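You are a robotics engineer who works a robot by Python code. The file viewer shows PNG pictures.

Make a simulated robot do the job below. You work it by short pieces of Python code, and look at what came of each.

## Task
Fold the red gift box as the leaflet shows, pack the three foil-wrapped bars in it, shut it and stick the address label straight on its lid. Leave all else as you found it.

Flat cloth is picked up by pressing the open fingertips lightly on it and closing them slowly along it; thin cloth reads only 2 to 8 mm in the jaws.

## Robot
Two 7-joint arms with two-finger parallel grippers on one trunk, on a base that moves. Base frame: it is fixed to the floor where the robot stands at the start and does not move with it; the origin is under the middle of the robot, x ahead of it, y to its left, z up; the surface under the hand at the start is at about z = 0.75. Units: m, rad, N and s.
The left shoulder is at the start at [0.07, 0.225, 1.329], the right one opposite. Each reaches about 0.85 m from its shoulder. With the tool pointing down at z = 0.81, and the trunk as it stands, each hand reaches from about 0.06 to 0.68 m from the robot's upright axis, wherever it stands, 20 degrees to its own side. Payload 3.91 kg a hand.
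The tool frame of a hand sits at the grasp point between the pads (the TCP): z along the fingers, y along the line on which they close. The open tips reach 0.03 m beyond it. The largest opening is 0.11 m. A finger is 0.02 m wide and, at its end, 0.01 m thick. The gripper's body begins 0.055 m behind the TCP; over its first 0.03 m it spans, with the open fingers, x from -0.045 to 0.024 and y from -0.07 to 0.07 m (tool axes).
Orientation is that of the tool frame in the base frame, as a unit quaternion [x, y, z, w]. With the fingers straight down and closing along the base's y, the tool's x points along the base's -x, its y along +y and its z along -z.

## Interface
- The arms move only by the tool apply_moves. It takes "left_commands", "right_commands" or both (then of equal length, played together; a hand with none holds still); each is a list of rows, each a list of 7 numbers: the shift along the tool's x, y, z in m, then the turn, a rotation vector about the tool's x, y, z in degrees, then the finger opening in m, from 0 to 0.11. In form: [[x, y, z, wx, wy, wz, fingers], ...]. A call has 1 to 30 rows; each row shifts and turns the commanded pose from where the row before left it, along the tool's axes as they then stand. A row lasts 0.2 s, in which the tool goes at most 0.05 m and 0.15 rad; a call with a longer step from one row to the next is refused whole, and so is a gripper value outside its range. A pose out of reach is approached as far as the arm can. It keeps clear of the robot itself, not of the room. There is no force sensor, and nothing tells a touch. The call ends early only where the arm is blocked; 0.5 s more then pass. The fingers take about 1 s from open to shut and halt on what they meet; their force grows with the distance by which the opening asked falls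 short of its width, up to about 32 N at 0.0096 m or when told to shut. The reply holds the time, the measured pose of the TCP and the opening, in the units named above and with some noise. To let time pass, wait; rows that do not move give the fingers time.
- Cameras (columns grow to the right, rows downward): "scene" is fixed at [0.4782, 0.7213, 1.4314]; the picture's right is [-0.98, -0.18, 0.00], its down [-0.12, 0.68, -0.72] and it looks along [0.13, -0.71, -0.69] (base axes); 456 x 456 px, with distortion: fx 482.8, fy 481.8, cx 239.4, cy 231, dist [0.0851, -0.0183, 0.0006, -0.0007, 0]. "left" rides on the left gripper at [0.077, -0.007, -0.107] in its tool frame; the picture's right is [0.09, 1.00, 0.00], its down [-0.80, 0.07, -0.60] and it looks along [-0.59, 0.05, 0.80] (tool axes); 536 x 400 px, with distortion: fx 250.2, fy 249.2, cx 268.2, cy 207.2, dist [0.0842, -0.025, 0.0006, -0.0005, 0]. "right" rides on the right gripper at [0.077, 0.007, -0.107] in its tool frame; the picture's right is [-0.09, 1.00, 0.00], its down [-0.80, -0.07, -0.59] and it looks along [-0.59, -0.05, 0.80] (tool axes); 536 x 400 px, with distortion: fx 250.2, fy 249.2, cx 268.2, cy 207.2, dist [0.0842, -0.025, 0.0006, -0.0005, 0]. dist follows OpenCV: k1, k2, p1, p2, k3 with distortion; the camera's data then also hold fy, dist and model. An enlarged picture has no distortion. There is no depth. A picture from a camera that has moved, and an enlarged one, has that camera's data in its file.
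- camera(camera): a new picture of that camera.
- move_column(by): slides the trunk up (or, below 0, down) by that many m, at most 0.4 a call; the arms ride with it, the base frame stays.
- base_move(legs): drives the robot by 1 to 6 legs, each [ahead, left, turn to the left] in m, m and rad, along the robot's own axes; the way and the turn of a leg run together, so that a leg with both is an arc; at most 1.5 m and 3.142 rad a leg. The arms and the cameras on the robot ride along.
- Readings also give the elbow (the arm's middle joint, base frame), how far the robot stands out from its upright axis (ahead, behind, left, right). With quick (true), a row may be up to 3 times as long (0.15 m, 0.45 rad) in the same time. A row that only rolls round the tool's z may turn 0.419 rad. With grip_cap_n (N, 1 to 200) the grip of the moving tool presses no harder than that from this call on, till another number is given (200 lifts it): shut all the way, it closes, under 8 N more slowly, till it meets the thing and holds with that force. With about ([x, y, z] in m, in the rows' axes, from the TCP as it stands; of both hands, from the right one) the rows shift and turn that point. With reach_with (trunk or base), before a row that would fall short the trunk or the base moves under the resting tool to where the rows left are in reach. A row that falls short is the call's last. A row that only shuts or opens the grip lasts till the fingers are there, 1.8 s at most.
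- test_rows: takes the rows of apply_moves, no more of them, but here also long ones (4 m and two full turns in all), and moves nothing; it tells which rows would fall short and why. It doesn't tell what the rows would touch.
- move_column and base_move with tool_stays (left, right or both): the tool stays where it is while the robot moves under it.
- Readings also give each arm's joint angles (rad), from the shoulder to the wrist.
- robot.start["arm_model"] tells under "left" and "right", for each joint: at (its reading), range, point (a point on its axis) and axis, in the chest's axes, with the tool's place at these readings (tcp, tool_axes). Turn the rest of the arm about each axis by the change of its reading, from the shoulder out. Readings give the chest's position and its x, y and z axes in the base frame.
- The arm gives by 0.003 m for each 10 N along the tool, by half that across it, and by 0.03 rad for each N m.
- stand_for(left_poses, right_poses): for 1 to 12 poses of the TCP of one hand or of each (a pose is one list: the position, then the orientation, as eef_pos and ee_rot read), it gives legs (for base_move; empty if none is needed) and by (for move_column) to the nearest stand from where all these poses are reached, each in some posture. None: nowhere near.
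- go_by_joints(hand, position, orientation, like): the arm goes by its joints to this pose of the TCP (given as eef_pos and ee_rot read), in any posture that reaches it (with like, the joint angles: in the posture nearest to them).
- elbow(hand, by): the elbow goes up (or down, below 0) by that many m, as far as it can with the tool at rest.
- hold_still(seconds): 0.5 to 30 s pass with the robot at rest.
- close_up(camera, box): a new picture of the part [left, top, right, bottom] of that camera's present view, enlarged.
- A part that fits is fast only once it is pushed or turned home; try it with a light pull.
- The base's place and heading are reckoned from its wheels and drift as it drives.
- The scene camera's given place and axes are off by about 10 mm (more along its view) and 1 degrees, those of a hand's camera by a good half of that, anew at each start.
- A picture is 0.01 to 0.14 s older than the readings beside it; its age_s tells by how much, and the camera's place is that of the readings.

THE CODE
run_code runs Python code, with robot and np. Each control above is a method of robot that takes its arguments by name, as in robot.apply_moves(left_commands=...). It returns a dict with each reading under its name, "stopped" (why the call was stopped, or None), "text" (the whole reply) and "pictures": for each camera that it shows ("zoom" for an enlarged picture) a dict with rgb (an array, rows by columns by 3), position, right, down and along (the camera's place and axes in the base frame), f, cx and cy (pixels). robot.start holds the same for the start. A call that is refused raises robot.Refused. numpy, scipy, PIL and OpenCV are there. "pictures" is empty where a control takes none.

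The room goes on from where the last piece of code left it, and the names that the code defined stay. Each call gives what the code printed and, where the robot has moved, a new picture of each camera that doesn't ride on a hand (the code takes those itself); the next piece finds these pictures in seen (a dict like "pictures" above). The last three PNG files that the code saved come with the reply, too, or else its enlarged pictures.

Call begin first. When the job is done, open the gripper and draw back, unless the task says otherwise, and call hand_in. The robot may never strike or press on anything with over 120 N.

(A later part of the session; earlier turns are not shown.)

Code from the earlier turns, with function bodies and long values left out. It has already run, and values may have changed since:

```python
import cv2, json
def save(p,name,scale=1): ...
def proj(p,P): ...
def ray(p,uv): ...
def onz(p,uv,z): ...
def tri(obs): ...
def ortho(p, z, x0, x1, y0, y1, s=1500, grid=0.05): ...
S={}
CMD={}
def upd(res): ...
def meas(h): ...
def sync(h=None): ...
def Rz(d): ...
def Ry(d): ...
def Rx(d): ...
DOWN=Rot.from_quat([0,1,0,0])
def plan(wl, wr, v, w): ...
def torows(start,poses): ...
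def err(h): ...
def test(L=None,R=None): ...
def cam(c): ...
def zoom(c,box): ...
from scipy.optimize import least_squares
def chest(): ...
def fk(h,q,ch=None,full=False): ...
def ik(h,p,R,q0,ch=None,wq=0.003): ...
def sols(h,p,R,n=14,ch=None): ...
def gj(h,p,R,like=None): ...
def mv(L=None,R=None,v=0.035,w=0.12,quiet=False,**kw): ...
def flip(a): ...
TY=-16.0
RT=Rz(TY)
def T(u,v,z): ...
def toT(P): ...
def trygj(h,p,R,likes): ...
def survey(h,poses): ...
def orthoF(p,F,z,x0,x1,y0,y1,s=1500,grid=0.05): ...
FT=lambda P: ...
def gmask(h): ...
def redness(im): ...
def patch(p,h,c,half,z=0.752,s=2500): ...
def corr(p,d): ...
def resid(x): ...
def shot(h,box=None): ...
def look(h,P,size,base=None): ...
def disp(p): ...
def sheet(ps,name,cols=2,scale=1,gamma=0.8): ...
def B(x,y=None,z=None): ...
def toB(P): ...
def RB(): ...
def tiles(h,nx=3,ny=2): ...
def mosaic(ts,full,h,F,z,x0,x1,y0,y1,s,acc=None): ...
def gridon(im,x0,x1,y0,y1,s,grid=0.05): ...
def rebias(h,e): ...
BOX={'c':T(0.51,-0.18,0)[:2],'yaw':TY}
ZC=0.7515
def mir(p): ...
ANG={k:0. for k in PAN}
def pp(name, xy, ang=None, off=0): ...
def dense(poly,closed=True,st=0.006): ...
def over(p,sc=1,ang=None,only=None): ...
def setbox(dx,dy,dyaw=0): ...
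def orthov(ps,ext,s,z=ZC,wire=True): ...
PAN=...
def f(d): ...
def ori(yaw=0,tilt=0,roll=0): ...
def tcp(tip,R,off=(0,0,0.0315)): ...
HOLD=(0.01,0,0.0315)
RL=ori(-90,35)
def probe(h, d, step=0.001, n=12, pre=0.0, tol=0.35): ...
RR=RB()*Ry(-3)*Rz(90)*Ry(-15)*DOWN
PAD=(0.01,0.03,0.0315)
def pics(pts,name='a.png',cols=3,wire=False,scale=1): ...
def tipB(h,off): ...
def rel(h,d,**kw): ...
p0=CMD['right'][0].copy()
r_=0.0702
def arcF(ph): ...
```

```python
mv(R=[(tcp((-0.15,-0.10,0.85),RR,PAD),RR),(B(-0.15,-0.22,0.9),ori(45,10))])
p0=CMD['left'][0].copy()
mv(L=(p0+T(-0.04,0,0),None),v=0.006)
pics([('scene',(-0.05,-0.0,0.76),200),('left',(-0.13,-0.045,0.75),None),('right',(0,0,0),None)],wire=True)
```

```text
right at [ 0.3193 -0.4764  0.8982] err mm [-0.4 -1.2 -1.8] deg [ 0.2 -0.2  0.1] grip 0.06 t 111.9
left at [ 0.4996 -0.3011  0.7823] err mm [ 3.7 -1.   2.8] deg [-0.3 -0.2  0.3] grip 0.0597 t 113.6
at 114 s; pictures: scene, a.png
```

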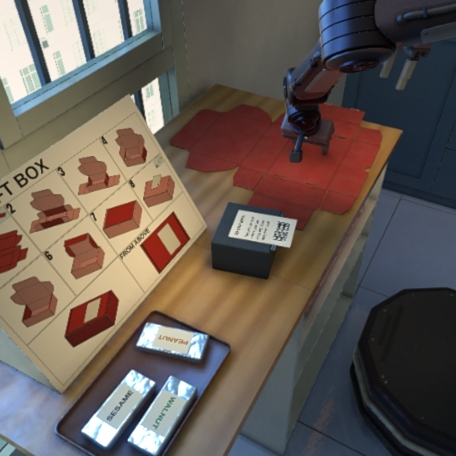

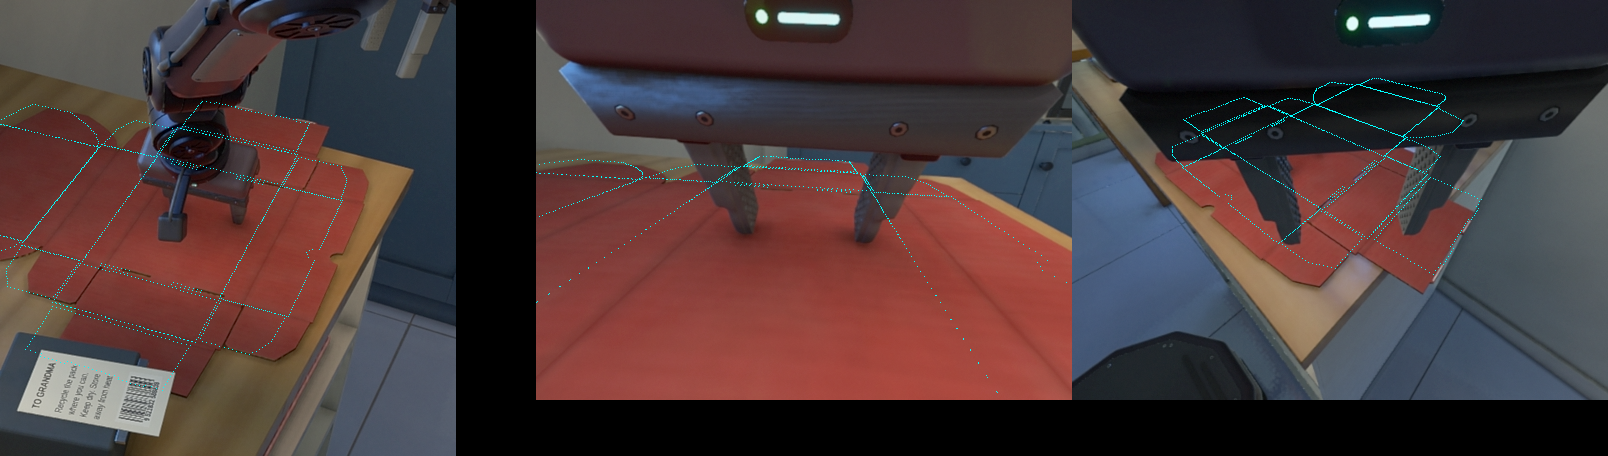

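```python
from scipy.ndimage import map_coordinates, gaussian_filter
def redmap(p):
    f=cv2.GaussianBlur(p['rgb'].astype(np.float32),(0,0),0.8)+2
    return 1/(1+np.exp(-(np.log(f[...,0]/f[...,1])-0.47)/0.07))
def samples(only=None):
    out=[]
    for n,v in PAN.items():
        if only and n not in only: continue
        poly=np.array(v[3]); a=0.5*np.sum(poly[:,0]*np.roll(poly[:,1],-1)-poly[:,1]*np.roll(poly[:,0],-1))
        P=[];N=[]
        for i in range(len(poly)):
            u,w=poly[i],poly[(i+1)%len(poly)]; L=np.linalg.norm(w-u)
            if L<0.005: continue
            t=(w-u)/L; nn=np.array([t[1],-t[0]])*np.sign(a)
            m=max(1,int(L/0.006))
            for j in range(m): P.append(u+(w-u)*(j+.5)/m); N.append(nn)
        out.append((n,np.array(P),np.array(N)))
    return out
def getx(free): return np.array([0. if f in('x','y','yaw') else ANG[f] for f in free])
def modelpts(free,x,sm,eps=0.0):
    ang=dict(ANG); d={'x':0,'y':0,'yaw':0}
    for f,v in zip(free,x):
        if f in d: d[f]=v
        else: ang[f]=v
    X=np.concatenate([pp(n,P+eps*N,ang) for n,P,N in sm])
    return B(Rz(d['yaw']).apply(X)+[d['x']/1000,d['y']/1000,0])
def applyx(free,x):
    d={'x':0,'y':0,'yaw':0}
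    for f,v in zip(free,x):
        if f in d: d[f]=v
        else: ANG[f]=float(v)
    setbox(d['x']/1000,d['y']/1000,d['yaw'])
def fitsil(ps,free=('x','y','yaw'),rad=(0.03,0.015,0.008,0.004,0.003),only=None):
    sm=samples(only); x=getx(free); rm=[redmap(p) for p in ps]
    smT=[(n,P,np.c_[-N[:,1],N[:,0]]) for n,P,N in sm]
    for r in rad:
        X=modelpts(free,x,sm); XN=modelpts(free,x,sm,0.001); XT=modelpts(free,x,smT,0.001); con=[]
        for p,m in zip(ps,rm):
            dep=(X-p['position'])@p['along']; U=proj(p,X); t=proj(p,XT)-U; t/=np.linalg.norm(t,axis=1,keepdims=True)+1e-9
            n=np.c_[t[:,1],-t[:,0]]; n*=np.sign(np.sum(n*(proj(p,XN)-U),1))[:,None]
            ppm=p['f']/np.maximum(dep,0.03); ts=np.linspace(-1,1,61)
            rr=np.maximum(r*ppm,3); Q=U[:,None]+n[:,None]*(ts[None]*rr[:,None])[...,None]
            v=map_coordinates(m,[Q[...,1],Q[...,0]],order=1,cval=np.nan)
            cr=(v[:,:-1]>0.5)&(v[:,1:]<=0.5)
            dist=np.where(cr,abs(ts[:-1])[None],9); j=dist.argmin(1); ok=(dist.min(1)<2)&(dep>0.04); i=np.arange(len(j))
            if p['cam']!='scene' and p.get('dist') is not None: pass
            fr=(v[i,j]-0.5)/(v[i,j]-v[i,j+1]+1e-9); tg=U+n*((ts[j]+fr*(ts[1]-ts[0]))*rr)[:,None]
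            con.append((p,ok,tg[ok],n[ok],ppm[ok]))
        x0=x.copy()
        def f(x):
            X=modelpts(free,x,sm)
            return np.concatenate([np.sum((proj(p,X[ok])-tg)*n,1)/ppm*1000 for p,ok,tg,n,ppm in con]+[(x-x0)*0.02])
        s=least_squares(f,x,loss='cauchy',f_scale=max(0.7,r*150),diff_step=None); x=s.x
    applyx(free,x); print('fit',dict(zip(free,np.round(x,1))),'n',len(s.fun),'med',round(np.median(abs(s.fun)),2),'boxT',toT(np.r_[BOX['c'],0])[:2],'yaw',round(BOX['yaw']-TY,2))
p0=CMD['left'][0].copy()
mv(L=(p0+T(-0.06,-0.02,0),None),v=0.005)
setbox(-0.075,-0.01)
pics([('scene',(0.05,-0.0,0.76),240),('right',(0,0,0),None)])
fitsil(PP); sheet([over(p) for p in PP],'a.png',2,1.5)
```

```text
left at [ 0.4339 -0.3038  0.7833] err mm [ 1.2 -1.   3.8] deg [-0.5 -0.1  0.2] grip 0.0598 t 118.8
fit {'x': np.float64(13.1), 'y': np.float64(-9.7), 'yaw': np.float64(0.1)} n 364 med 1.0 boxT [ 0.518  -0.1648] yaw 2.46
at 119 s; pictures: scene, a.png
```

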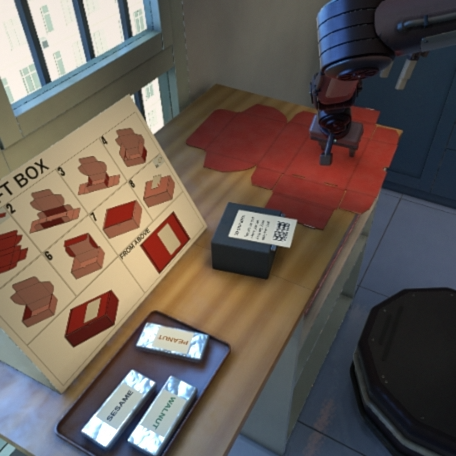

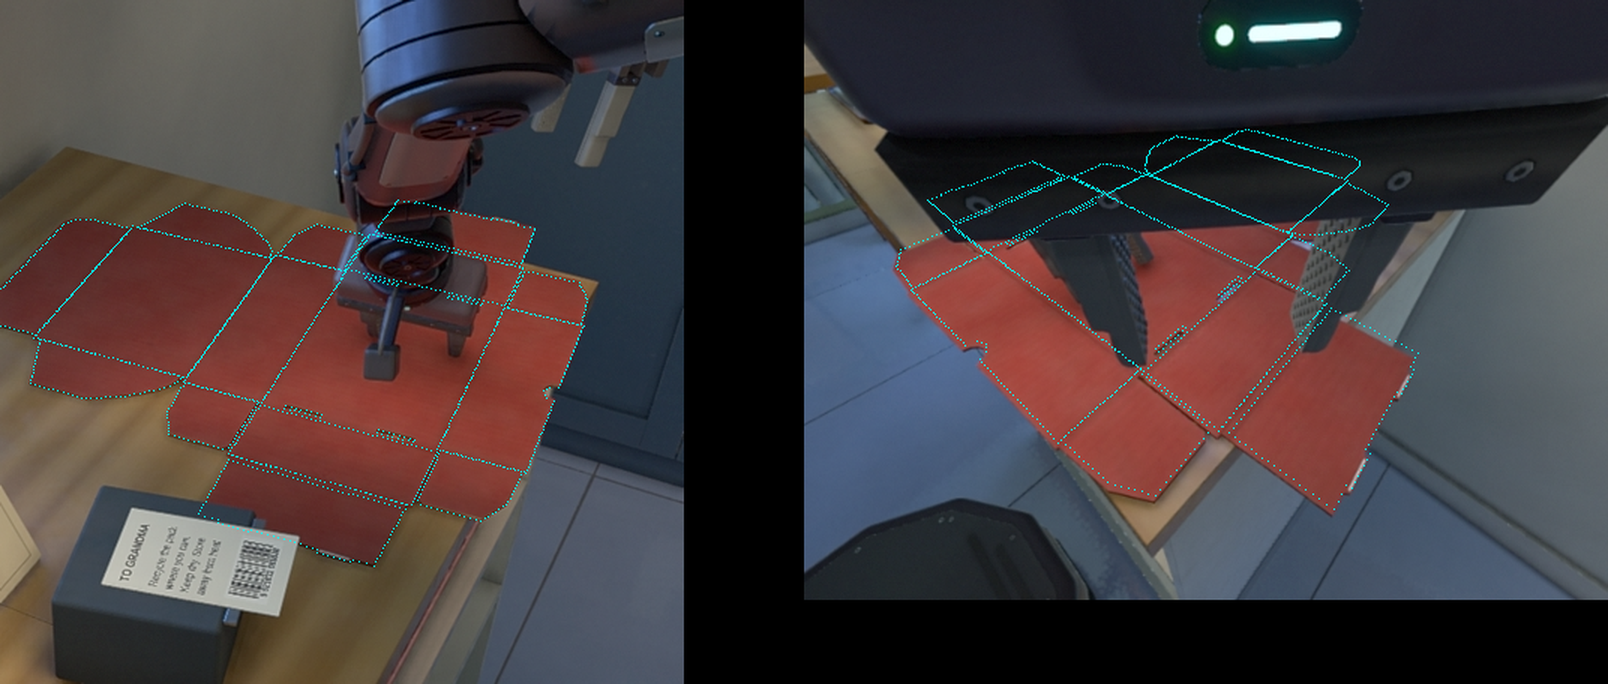

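```python
def undisp(p,uv,sc=1):
    uv=np.atleast_2d(np.array(uv,float))/sc
    if p['cam']!='scene':
        H,W=p['rgb'].shape[:2]; uv=np.array([W-1,H-1])-uv
    return uv
print('table corner',toT(onz(PP[1],undisp(PP[1],[(1155-804,530),(1240-804,440),(1062-804,447)],1.5),0.75)))
print(tipB('left',HOLD))
rel('left',(0,0,0.015),quiet=True)
RL=ori(-90,35)
def hold(h,x,y,R,off=HOLD,press=0.0035,g=None,up=0.012):
    key='L' if h=='left' else 'R'
    mv(**{key:(tcp((x,y,ZC+up),R,off),R,g)},quiet=True)
    mv(**{key:(tcp((x,y,ZC+0.004),R,off),R)},quiet=True,v=0.01)
    e=err(h)[0][2]/1000
    mv(**{key:(tcp((x,y,ZC-press-0.6*e),R,off),R)},quiet=True,v=0.005)
    print(h,'holds',tipB(h,off),'over',round(err(h)[0][2]-e*1000,1))
hold('left',0.025,0.0,RL)
p0=CMD['left'][0].copy()
mv(L=(p0+T(-0.04,-0.005,0),None),v=0.004)
setbox(-0.025,0)
pics([('scene',(0.05,-0.0,0.76),240),('right',(0,0,0),None)])
fitsil(PP); sheet([over(p) for p in PP],'a.png',2,1.5); print(tipB('left',HOLD))
```

```text
table corner [[ 0.3883 -0.364   0.75  ]
 [ 0.4568 -0.3679  0.75  ]
 [ 0.3789 -0.287   0.75  ]]
[-0.0173 -0.017   0.7518]
left holds [ 0.0275 -0.0006  0.7506] over 3.1
left at [ 0.4444 -0.2921  0.7841] err mm [ 5.1 -0.8  3.8] deg [-0.3 -0.1  0.3] grip 0.0595 t 124.6
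fit {'x': np.float64(2.0), 'y': np.float64(-5.3), 'yaw': np.float64(0.4)} n 467 med 0.91 boxT [ 0.4953 -0.1711] yaw 2.91
[0.0131 0.0021 0.7526]
at 125 s; pictures: scene, a.png
```

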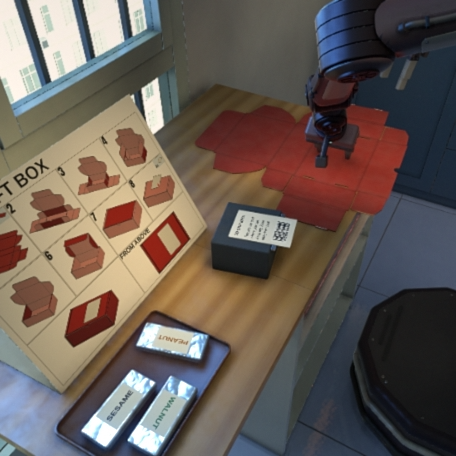

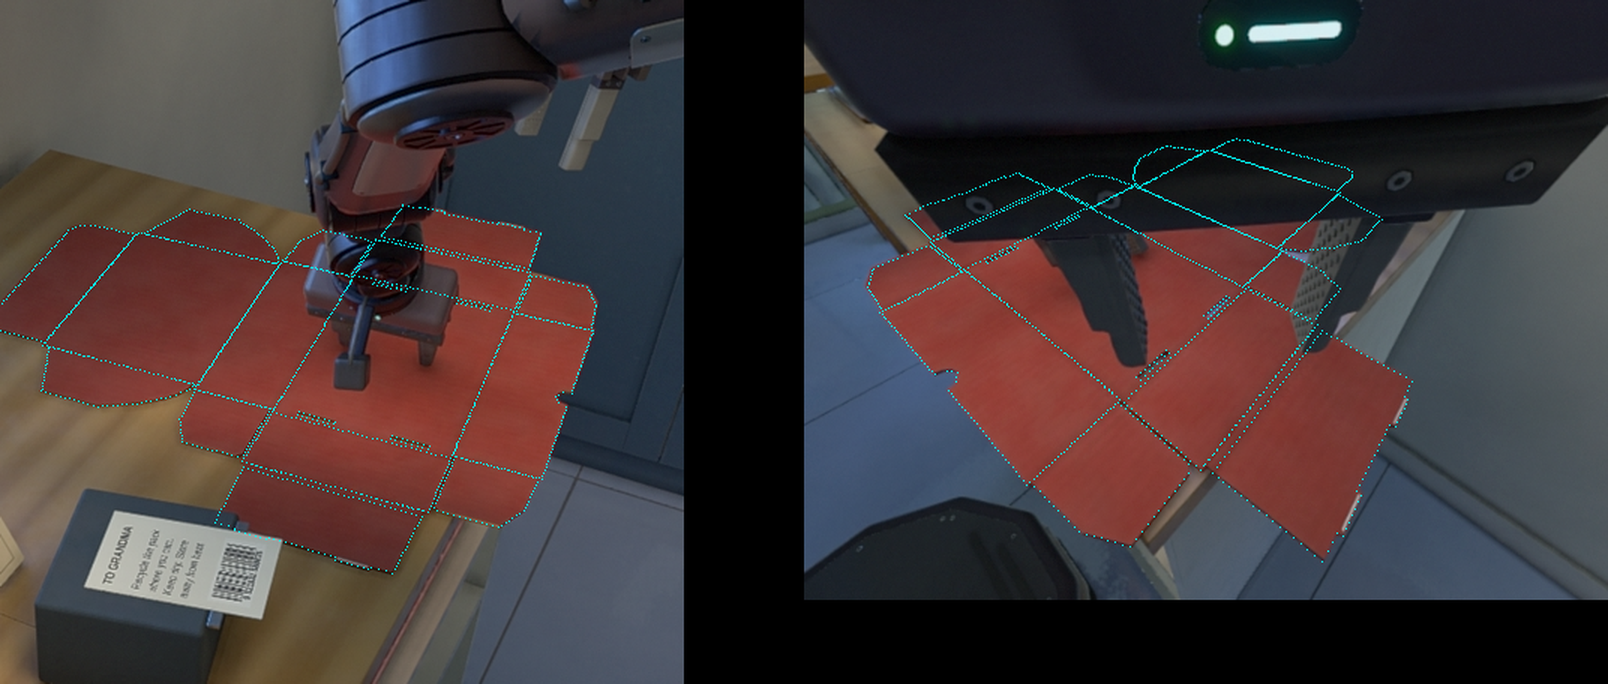

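```python
rel('left',(0.004,0,0.015),quiet=True)
RL=ori(-90,35)
hold('left',0.045,-0.01,RL,g=0.03,press=0.003)
UP=(-0.01,0,0.0315)
RR=ori(25,52)
HF=0.0742
def arcpt(ph,r,y): return (-HF-r*np.cos(np.radians(ph)),y,ZC+r*np.sin(np.radians(ph)))
way=[(tcp((-0.18,-0.10,0.84),RR,UP),RR,0),(tcp((-0.17,-0.04,0.732),RR,UP),RR,0),(tcp(arcpt(-18,0.06,-0.04),RR,UP),RR,0)]
test(R=way+[(tcp(arcpt(a,0.057,-0.04),RR,UP),RR) for a in (0,30,60,90,120)])
```

```text
left holds [ 0.0475 -0.0099  0.7512] over 2.6
every row is in reach
at 127 s; pictures: scene
```

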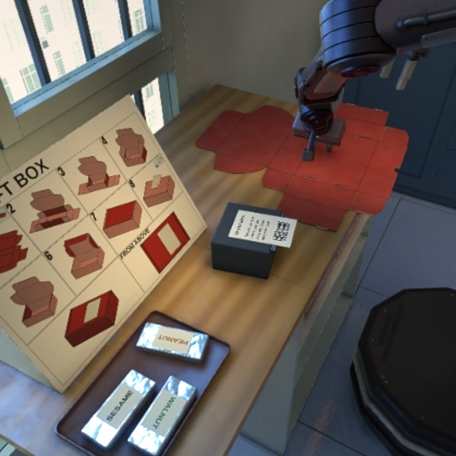

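```python
ok=mv(R=way)
if ok:
    print(tipB('right',UP),S['right_joint angles'])
    mv(R=[(tcp(arcpt(a,0.057,-0.04),RR,UP),RR) for a in range(-15,46,5)])
pics([('scene',(-0.05,-0.0,0.78),150),('left',(0,0,0),None),('right',(0,0,0),None)])
```

```text
right at [ 0.2645 -0.3159  0.7429] err mm [ 2.8  0.7 -1.6] deg [-0.1 -0.3 -0.1] grip 0.0 t 130.4
[-0.1286 -0.0387  0.7315] [0.368, 0.874, -1.988, 1.815, 0.948, -0.398, 0.737]
right at [ 0.2759 -0.3204  0.802 ] err mm [-2.1  0.  -1.3] deg [-0.1 -0.  -0.1] grip 0.0 t 133.4
at 133 s; pictures: scene, a.png
```

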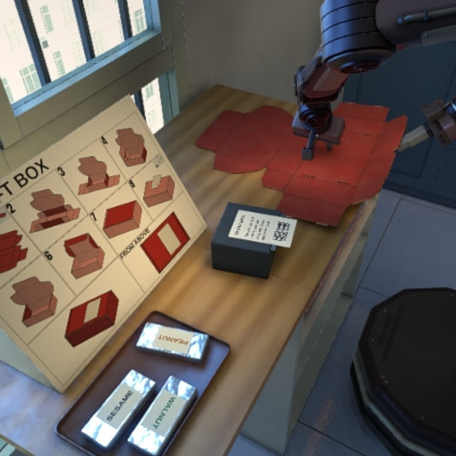

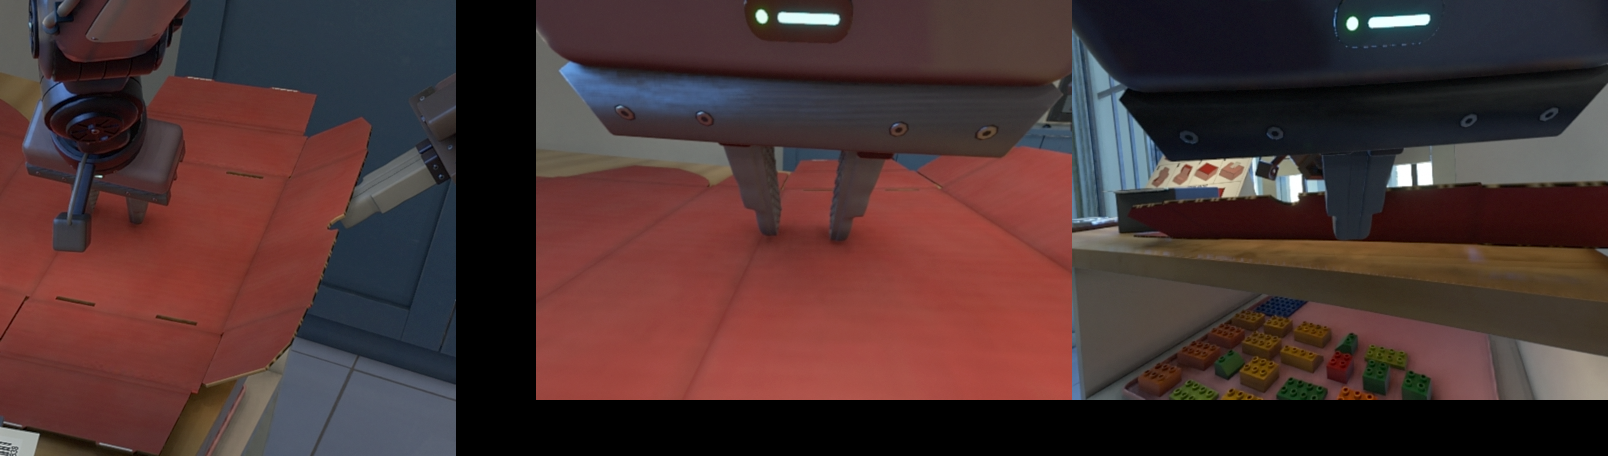

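```python
mv(R=[(tcp(arcpt(a,0.059,-0.04),RR,UP),RR) for a in range(50,91,5)])
pics([('scene',(-0.05,-0.0,0.78),150),('left',(0,0,0),None)]); P1=list(PP)
ANG['F']=95; fitsil(P1,('x','y','yaw','F'),rad=(0.012,0.006,0.003)); o1=[over(p) for p in P1]
mv(R=[(tcp(arcpt(a,0.059,-0.04),RR,UP),RR) for a in range(85,39,-5)]+[(tcp((-0.17,-0.04,0.80),RR,UP),RR)])
upd(robot.hold_still(seconds=1))
pics([('scene',(-0.05,-0.0,0.78),150),('left',(0,0,0),None)])
sheet(o1+PP,'a.png',2,1.3)
```

```text
right at [ 0.3154 -0.3294  0.8225] err mm [-1.9  0.1  0.5] deg [-0.1  0.1 -0.2] grip 0.0 t 135.7
fit {'x': np.float64(1.2), 'y': np.float64(-5.1), 'yaw': np.float64(0.2), 'F': np.float64(89.2)} n 361 med 0.54 boxT [ 0.4967 -0.1762] yaw 3.07
right at [ 0.2242 -0.3134  0.8101] err mm [ 0.2  0.2 -1.4] deg [-0.1 -0.2 -0.1] grip 0.0 t 138.7
at 140 s; pictures: scene, a.png
```

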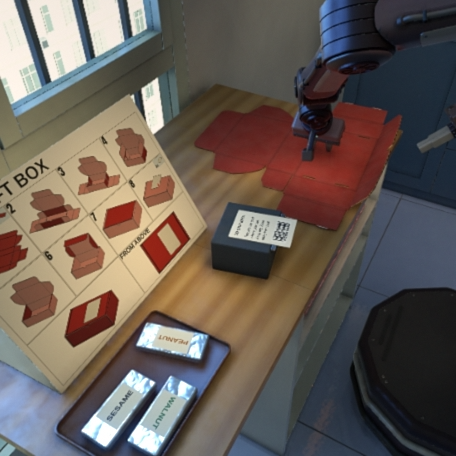

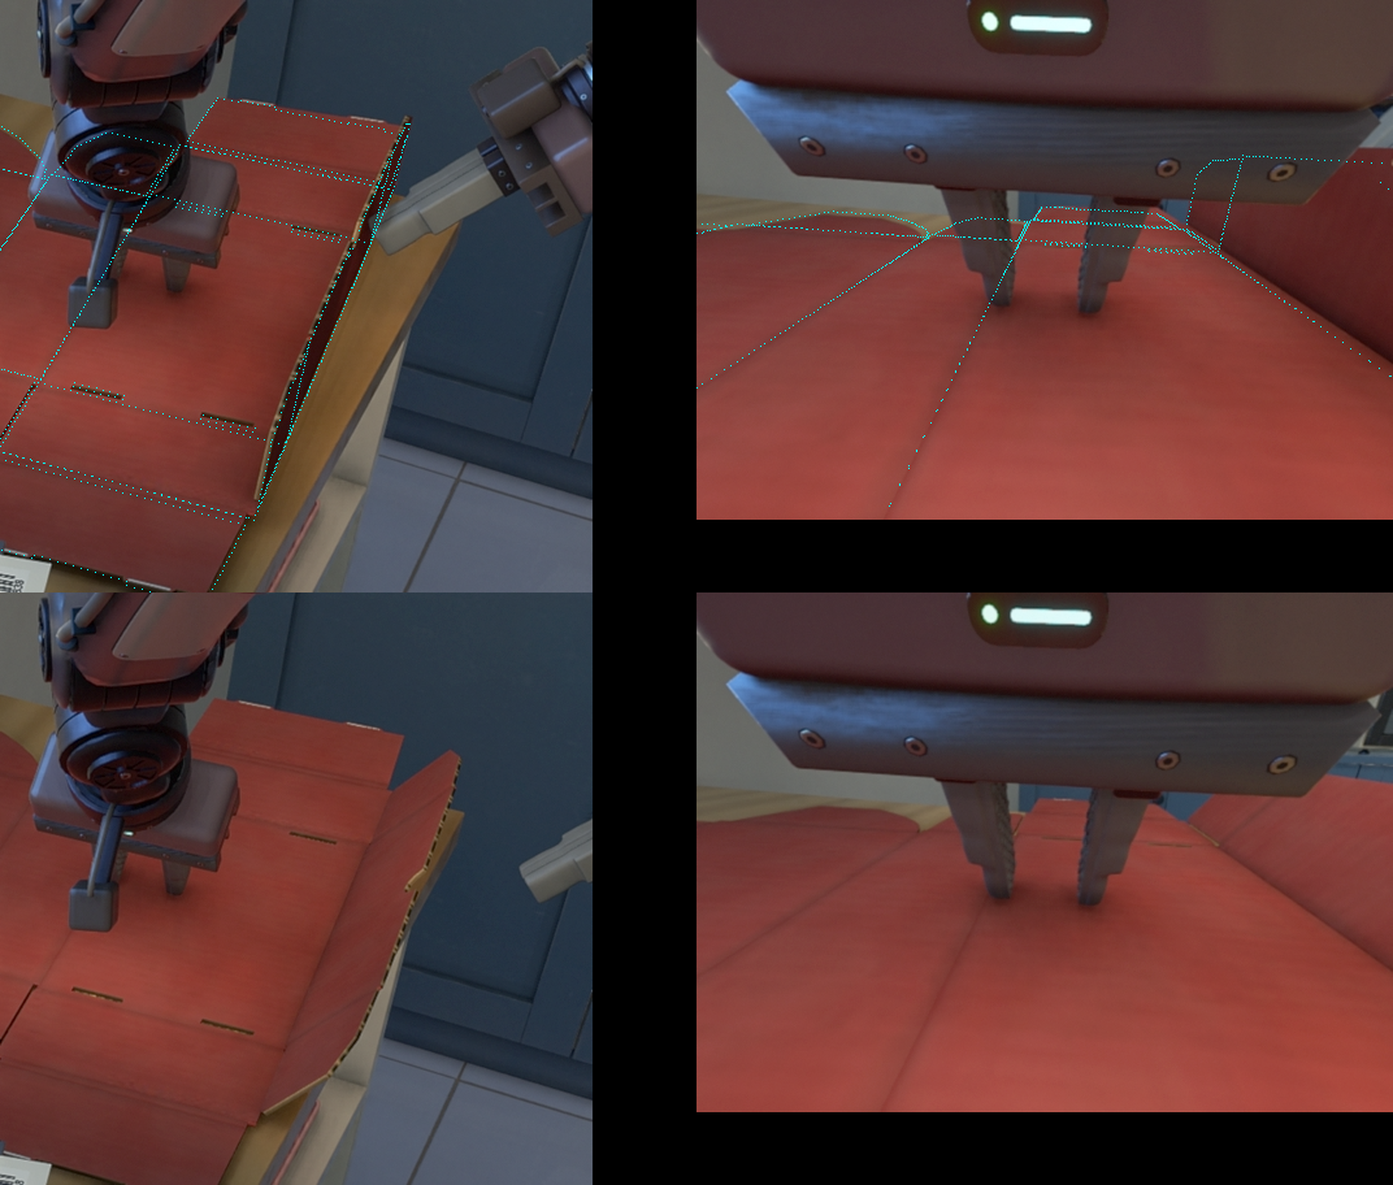

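```python
ANG['F']=55; fitsil(PP[:1],('x','y','yaw','F','eFL','eFR'),rad=(0.012,0.006,0.003)); o1=over(PP[0])
print(tipB('left',HOLD))
mv(R=[(tcp(arcpt(a,0.059,-0.04),RR,UP),RR) for a in range(45,128,5)])
pics([('scene',(-0.05,-0.0,0.78),150)]); o2=PP[0]
mv(R=[(tcp(arcpt(a,0.059,-0.04),RR,UP),RR) for a in range(120,59,-10)]+[(tcp((-0.17,-0.04,0.81),RR,UP),RR)])
upd(robot.hold_still(seconds=1))
pics([('scene',(-0.05,-0.0,0.78),150)])
sheet([o1,o2,PP[0]],'a.png',3,1.2)
```

```text
fit {'x': np.float64(-0.2), 'y': np.float64(2.6), 'yaw': np.float64(0.4), 'F': np.float64(52.9), 'eFL': np.float64(0.8), 'eFR': np.float64(0.5)} n 173 med 0.31 boxT [ 0.4964 -0.1736] yaw 3.5
[ 0.0479 -0.0087  0.7512]
right at [ 0.3498 -0.3391  0.8115] err mm [-1.2  1.3  0.2] deg [-0.1 -0.  -0.2] grip 0.0 t 143.6
right at [ 0.2254 -0.3119  0.8209] err mm [ 1.   0.5 -0.6] deg [-0.2 -0.3 -0.3] grip 0.0 t 145.9
at 147 s; pictures: scene, a.png
```

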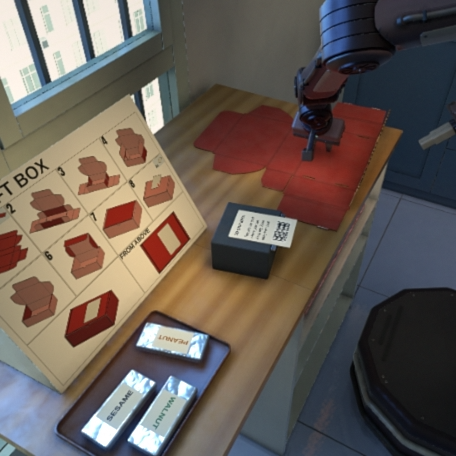

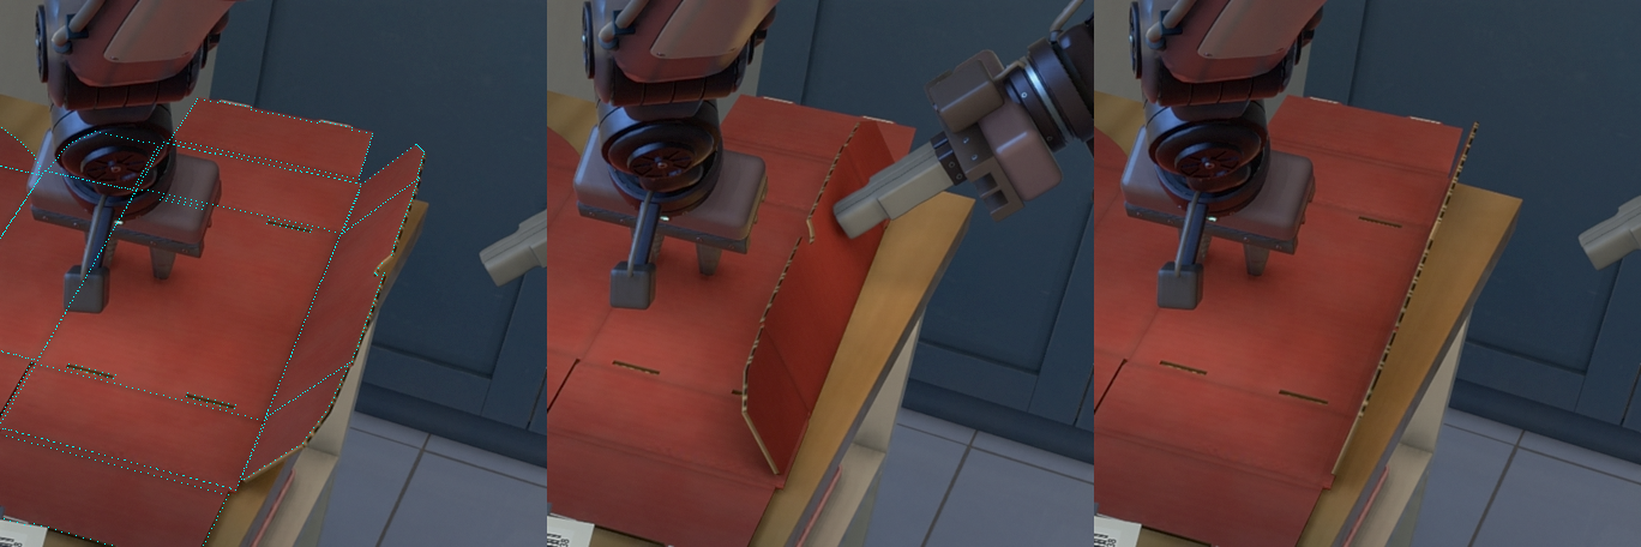

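```python
def fitp(obs,free,prior=0.02):
    # obs: (picture, panel, flat xy, raw uv)
    x0=getx(free)
    def f(x):
        return np.r_[np.concatenate([proj(p,modelpts(free,x,[(n,np.array([xy],float),np.zeros((1,2)))]))[0]-uv for p,n,xy,uv in obs]),(x-x0)*prior]
    s=least_squares(f,x0); applyx(free,s.x); print('fitp',{a:round(float(b),1) for a,b in zip(free,s.x)},'res',np.round(s.fun[:2*len(obs)],1))
K_=0.989
fitp([(o2,'eFL',(-0.128*K_,0.1835*K_),((743-547)/1.2,410/1.2)),(o2,'F',(-0.146*K_,0.011),((798-547)/1.2,238/1.2))],('F',))
fitp([(PP[0],'eFR',(-0.128*K_,-0.1835*K_),((1476-1094)/1.2,123/1.2)),(PP[0],'eFL',(-0.081*K_,0.1835*K_),((1334-1094)/1.2,472/1.2))],('F',))
mv(R=[(tcp((-0.17,-0.12,0.88),RR,UP),RR),(B(-0.08,-0.33,0.92),ori(50,25),0.08)])
rel('left',(0,0,0.012),quiet=True)
RL=ori(-90,15)
hold('left',0.01,0.03,RL,g=0.06,press=0.004)
p0=CMD['left'][0].copy()
mv(L=(p0+T(-0.012,-0.10,0),None),v=0.005)
setbox(-0.012,-0.075)
pics([('scene',(0.05,-0.0,0.76),240),('right',(0,0,0),None)])
fitsil(PP); sheet([over(p) for p in PP],'a.png',2,1.5); print(tipB('left',HOLD))
```

```text
fitp {'F': 126.2} res [-1.   2.2  1.4  0.1]
fitp {'F': 82.7} res [ 0.8 -2.2 -1.2  1.2]
right at [ 0.2807 -0.6092  0.919 ] err mm [ 0.9 -0.6 -1. ] deg [ 0.1 -0.4 -0.2] grip 0.0797 t 149.7
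left holds [0.0121 0.0307 0.7523] over 5.4
left at [ 0.4073 -0.3719  0.7844] err mm [ 1.1 -1.   2.9] deg [ 0.1 -0.   0.1] grip 0.0597 t 157.1
fit {'x': np.float64(4.5), 'y': np.float64(11.3), 'yaw': np.float64(3.2)} n 658 med 1.45 boxT [ 0.4928 -0.2377] yaw 6.67
[ 0.0004 -0.006   0.7514]
at 157 s; pictures: scene, a.png
```

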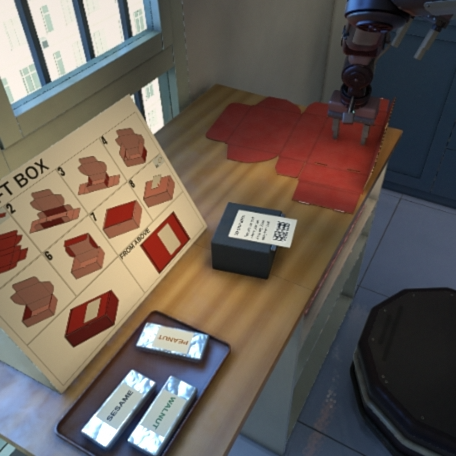

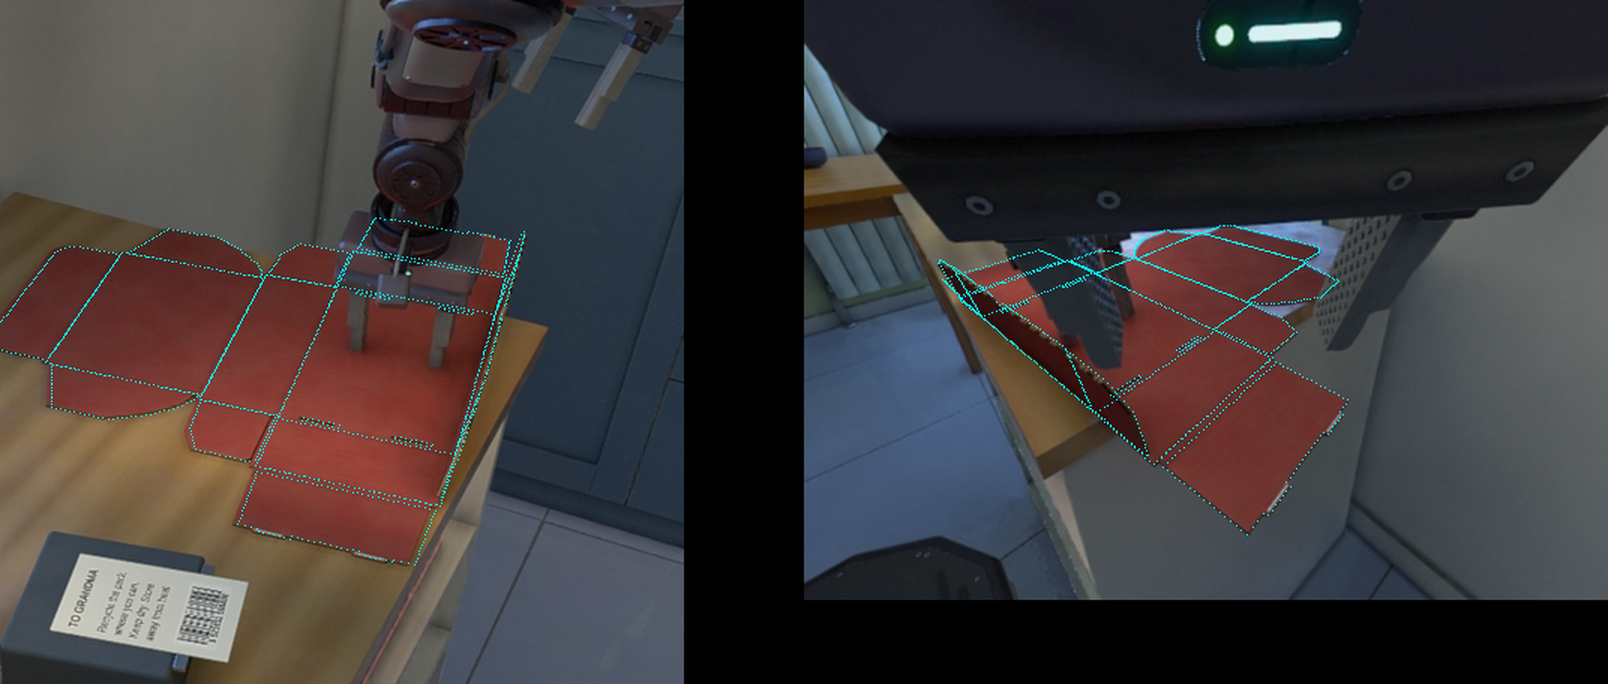

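```python
rel('left',(0,0,0.02),quiet=True)
mv(R=(T(0.36,-0.55,0.98),RT*Rz(40)*Ry(-20)*DOWN))
RG=RB()*Ry(-5)*Rz(-90)*DOWN
g=pp('F',(-HF-0.06,0.04))[0]; print(g)
mv(L=[(B(0,0.04,0.88),RG,0.04),(B(g+[-0.004,0,0.06]),RG),(B(g),RG)])
pics([('scene',(-0.07,0.04,0.8),100),('left',(0,0,0),None)])
```

```text
right at [ 0.1931 -0.6278  0.9788] err mm [-1.4  0.1 -1.2] deg [-0.2 -0.2  0.1] grip 0.0797 t 158.8
[-0.0818  0.04    0.811 ]
left at [ 0.3339 -0.3113  0.809 ] err mm [-0.1  0.3 -2. ] deg [-0.  -0.3  0.3] grip 0.0399 t 160.9
at 161 s; pictures: scene, a.png
```

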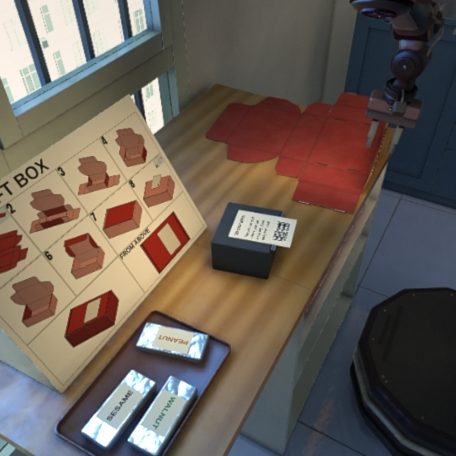

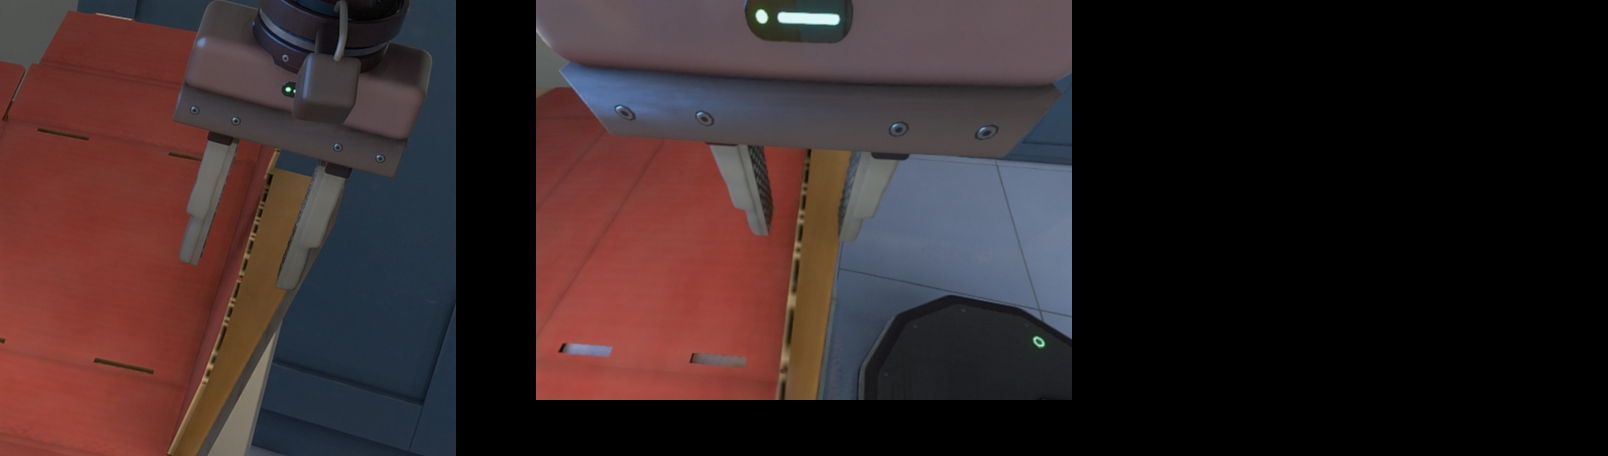

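```python
def grip(h,g,**kw): return mv(**{('L' if h=='left' else 'R'):(None,None,g)},**kw)
def carry(h,c,yaw,n=10,v=0.015,dz=0.0):
    # move the held box to centre c (base xy) and yaw
    p0,R0=CMD[h][0].copy(),CMD[h][1]; c0=np.r_[BOX['c'],0]; c1=np.r_[c[:2],0]; dy=yaw-BOX['yaw']; ws=[]
    for i in range(1,n+1):
        a=i/n; ws.append((c0+a*(c1-c0)+Rz(a*dy).apply(p0-c0)+[0,0,dz*(i<n)],Rz(a*dy)*R0))
    ok=mv(**{('L' if h=='left' else 'R'):ws},v=v,w=0.06)
    if ok: BOX['c']=c1[:2]; BOX['yaw']=yaw
    return ok
grip('left',0.008); grip('left',0.0,grip_cap_n=15)
carry('left',T(0.50,-0.235,0),TY-40,dz=0.0005)
print(S['left_joint angles'])
pics([('scene',(0.05,-0.0,0.76),240),('right',(0,0,0),None)])
fitsil(PP); sheet([over(p) for p in PP],'a.png',2,1.5)
```

```text
left at [ 0.3333 -0.3121  0.8092] err mm [-0.7 -0.5 -1.8] deg [-0.  -0.3  0.3] grip 0.0083 t 161.8
left at [ 0.3337 -0.3107  0.8108] err mm [-0.3  0.9 -0.2] deg [0.2 0.  0.2] grip 0.0029 t 163.6
left at [ 0.4043 -0.2752  0.8104] err mm [ 1.1 -1.7 -0.6] deg [0.  0.2 0.5] grip 0.003 t 168.0
[1.492, -0.005, -2.18, 1.522, -0.899, -0.119, 0.843]
fit {'x': np.float64(-2.8), 'y': np.float64(-1.5), 'yaw': np.float64(1.2)} n 581 med 1.29 boxT [ 0.4969 -0.2344] yaw -38.83
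at 168 s; pictures: scene, a.png
```

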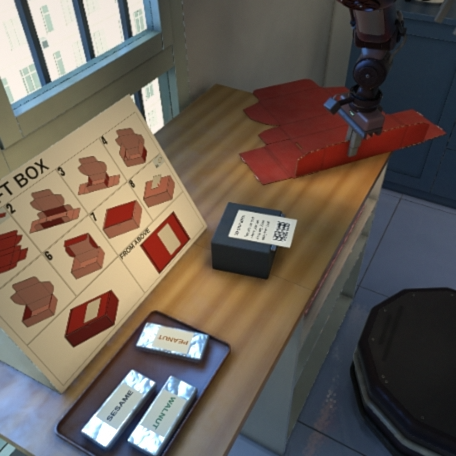

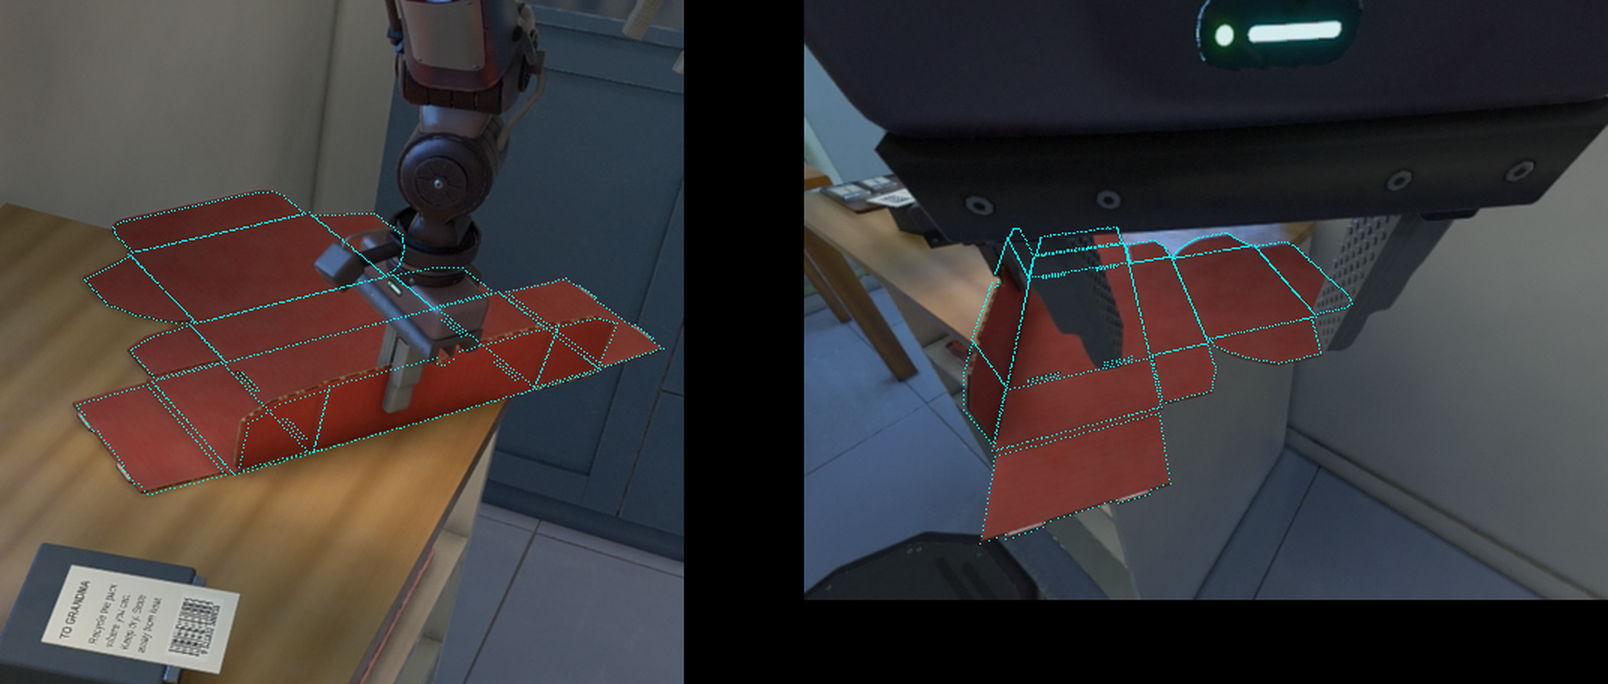

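```python
grip('left',0.04,grip_cap_n=200); rel('left',(-0.005,0,0.07),quiet=True)
RL=ori(-80,15)
mv(L=(tcp((0.02,0.03,0.86),RL,HOLD),RL,0.06),quiet=True)
hold('left',0.02,0.03,RL,g=0.06,press=0.004)
RR=ori(110,55)
def arcK(ph,r,y): return (HF+r*np.cos(np.radians(ph)),y,ZC+r*np.sin(np.radians(ph)))
print(toT(B(0.215,-0.115,0.72)))
way=[(tcp((0.19,-0.25,0.86),RR,UP),RR,0),(tcp((0.215,-0.21,0.71),RR,UP),RR,0),(tcp((0.215,-0.125,0.71),RR,UP),RR,0)]
test(R=way+[(tcp(arcK(a,0.138,-0.115),RR,UP),RR) for a in (0,30,60,90,120,145)])
```

```text
left at [ 0.4052 -0.276   0.8104] err mm [ 2.  -2.5 -0.6] deg [0.  0.2 0.5] grip 0.0397 t 169.0
left holds [0.0221 0.0284 0.7505] over 3.0
[ 0.5922 -0.4588  0.72  ]
right hand would fall short: row 2, 3 (row 2: the arm is stretched; short by 0.016 m and 0.0 rad; another posture of the arm reaches the last pose; with reach_with the robot looks for a place from which the rows are in reach)
at 175 s; pictures: scene
```

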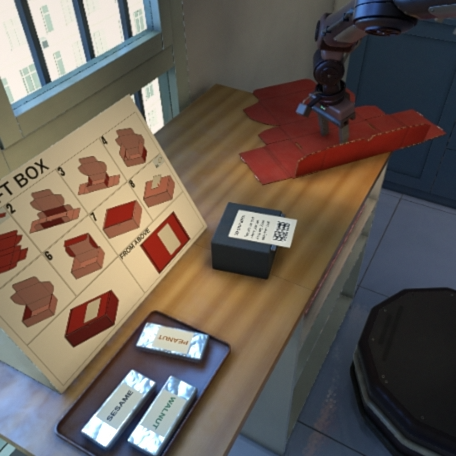

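```python
def column(by):
    old={h:list(CMD[h]) for h in CMD}
    res=upd(robot.move_column(by=by,tool_stays='both')); print([x for x in res['text'].split('\n') if 'reach' in x or 'chest pos' in x]); sync()
rel('left',(0,0,0.04),quiet=True)
mv(R=way[0])
column(-0.06)
hold('left',0.02,0.03,RL,g=0.06,press=0.004)
test(R=way+[(tcp(arcK(a,0.138,-0.115),RR,UP),RR) for a in (0,30,60)]); print(S['left_joint angles'],S['right_joint angles'])
```

```text
right at [ 0.301  -0.6896  0.8688] err mm [ 0.9 -2.1 -1.1] deg [ 0.3 -0.4 -0.1] grip 0.0001 t 177.4
['chest position: [0.0362, -0.1278, 1.2182]']
left holds [0.02   0.0311 0.7514] over 4.0
every row is in reach
[1.44, -0.117, -2.054, 1.068, -0.909, 0.288, 0.78] [1.004, 1.477, -1.543, 1.253, -0.805, 1.058, 0.281]
at 181 s; pictures: scene
```

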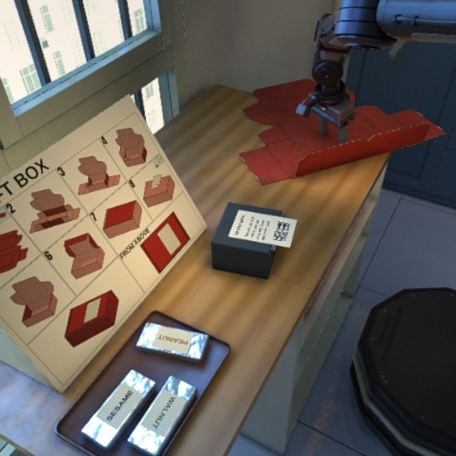

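```python
ok=mv(R=way[1:],v=0.025)
if ok: mv(R=[(tcp(arcK(a,0.138,-0.112),RR,UP),RR) for a in range(-10,36,3)])
pics([('scene',(0.1,-0.0,0.8),200),('left',(0,0,0),None),('right',(0,0,0),None)])
```

```text
right at [ 0.4149 -0.6347  0.7191] err mm [-1.7  1.2 -0.8] deg [-0.2  0.1 -0. ] grip 0.0001 t 184.3
right at [ 0.4106 -0.6045  0.839 ] err mm [-0.7  1.2 -1.5] deg [-0.3  0.2 -0. ] grip 0.0001 t 187.8
at 188 s; pictures: scene, a.png
```

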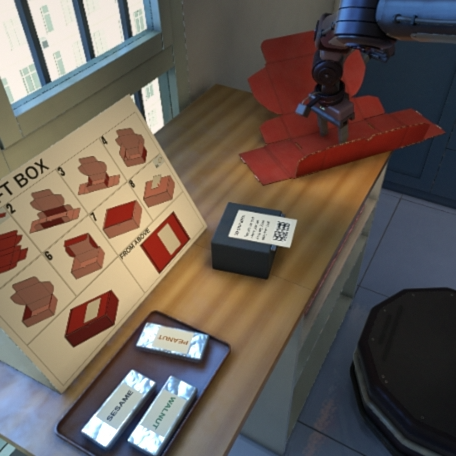

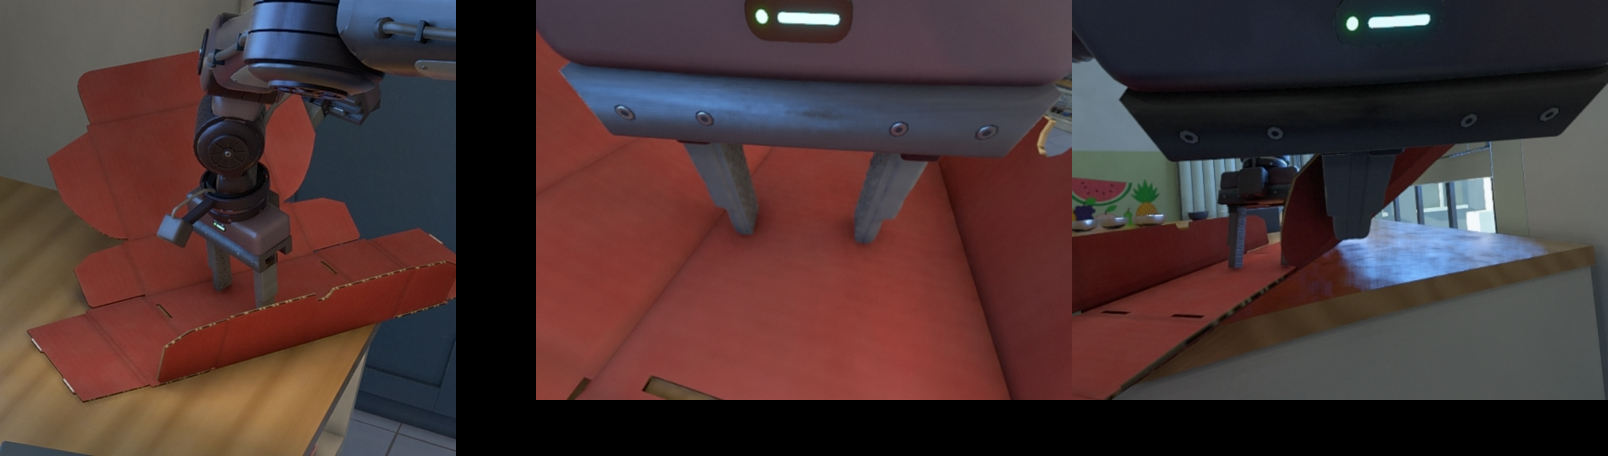

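```python
ANG.update(K=35,lid=8,dR=30); fitsil(PP[:1],('x','y','yaw','K','lid','tuck','dL','dR','F'),rad=(0.02,0.01,0.005,0.003)); o1=over(PP[0])
mv(R=[(tcp(arcK(a,0.138,-0.112),RR,UP),RR) for a in range(36,61,3)])
pics([('scene',(0.07,-0.0,0.84),220)])
ANG['K']+=26; fitsil(PP[:1],('x','y','yaw','K','lid','tuck','dL','dR','F'),rad=(0.02,0.01,0.005,0.003))
sheet([o1,over(PP[0])],'a.png',2,1.6)
```

```text
fit {'x': np.float64(0.4), 'y': np.float64(4.9), 'yaw': np.float64(0.3), 'K': np.float64(37.5), 'lid': np.float64(-0.7), 'tuck': np.float64(2.5), 'dL': np.float64(-2.8), 'dR': np.float64(23.3), 'F': np.float64(82.2)} n 358 med 0.51 boxT [ 0.5003 -0.2308] yaw -38.53
right at [ 0.3893 -0.5658  0.8808] err mm [-1.8  1.5 -0.1] deg [-0.3  0.2 -0.1] grip 0.0001 t 190.0
fit {'x': np.float64(1.3), 'y': np.float64(1.1), 'yaw': np.float64(1.4), 'K': np.float64(60.5), 'lid': np.float64(6.1), 'tuck': np.float64(-0.1), 'dL': np.float64(-0.2), 'dR': np.float64(33.9), 'F': np.float64(82.3)} n 340 med 0.95 boxT [ 0.502  -0.2308] yaw -37.12
at 190 s; pictures: scene, a.png
```

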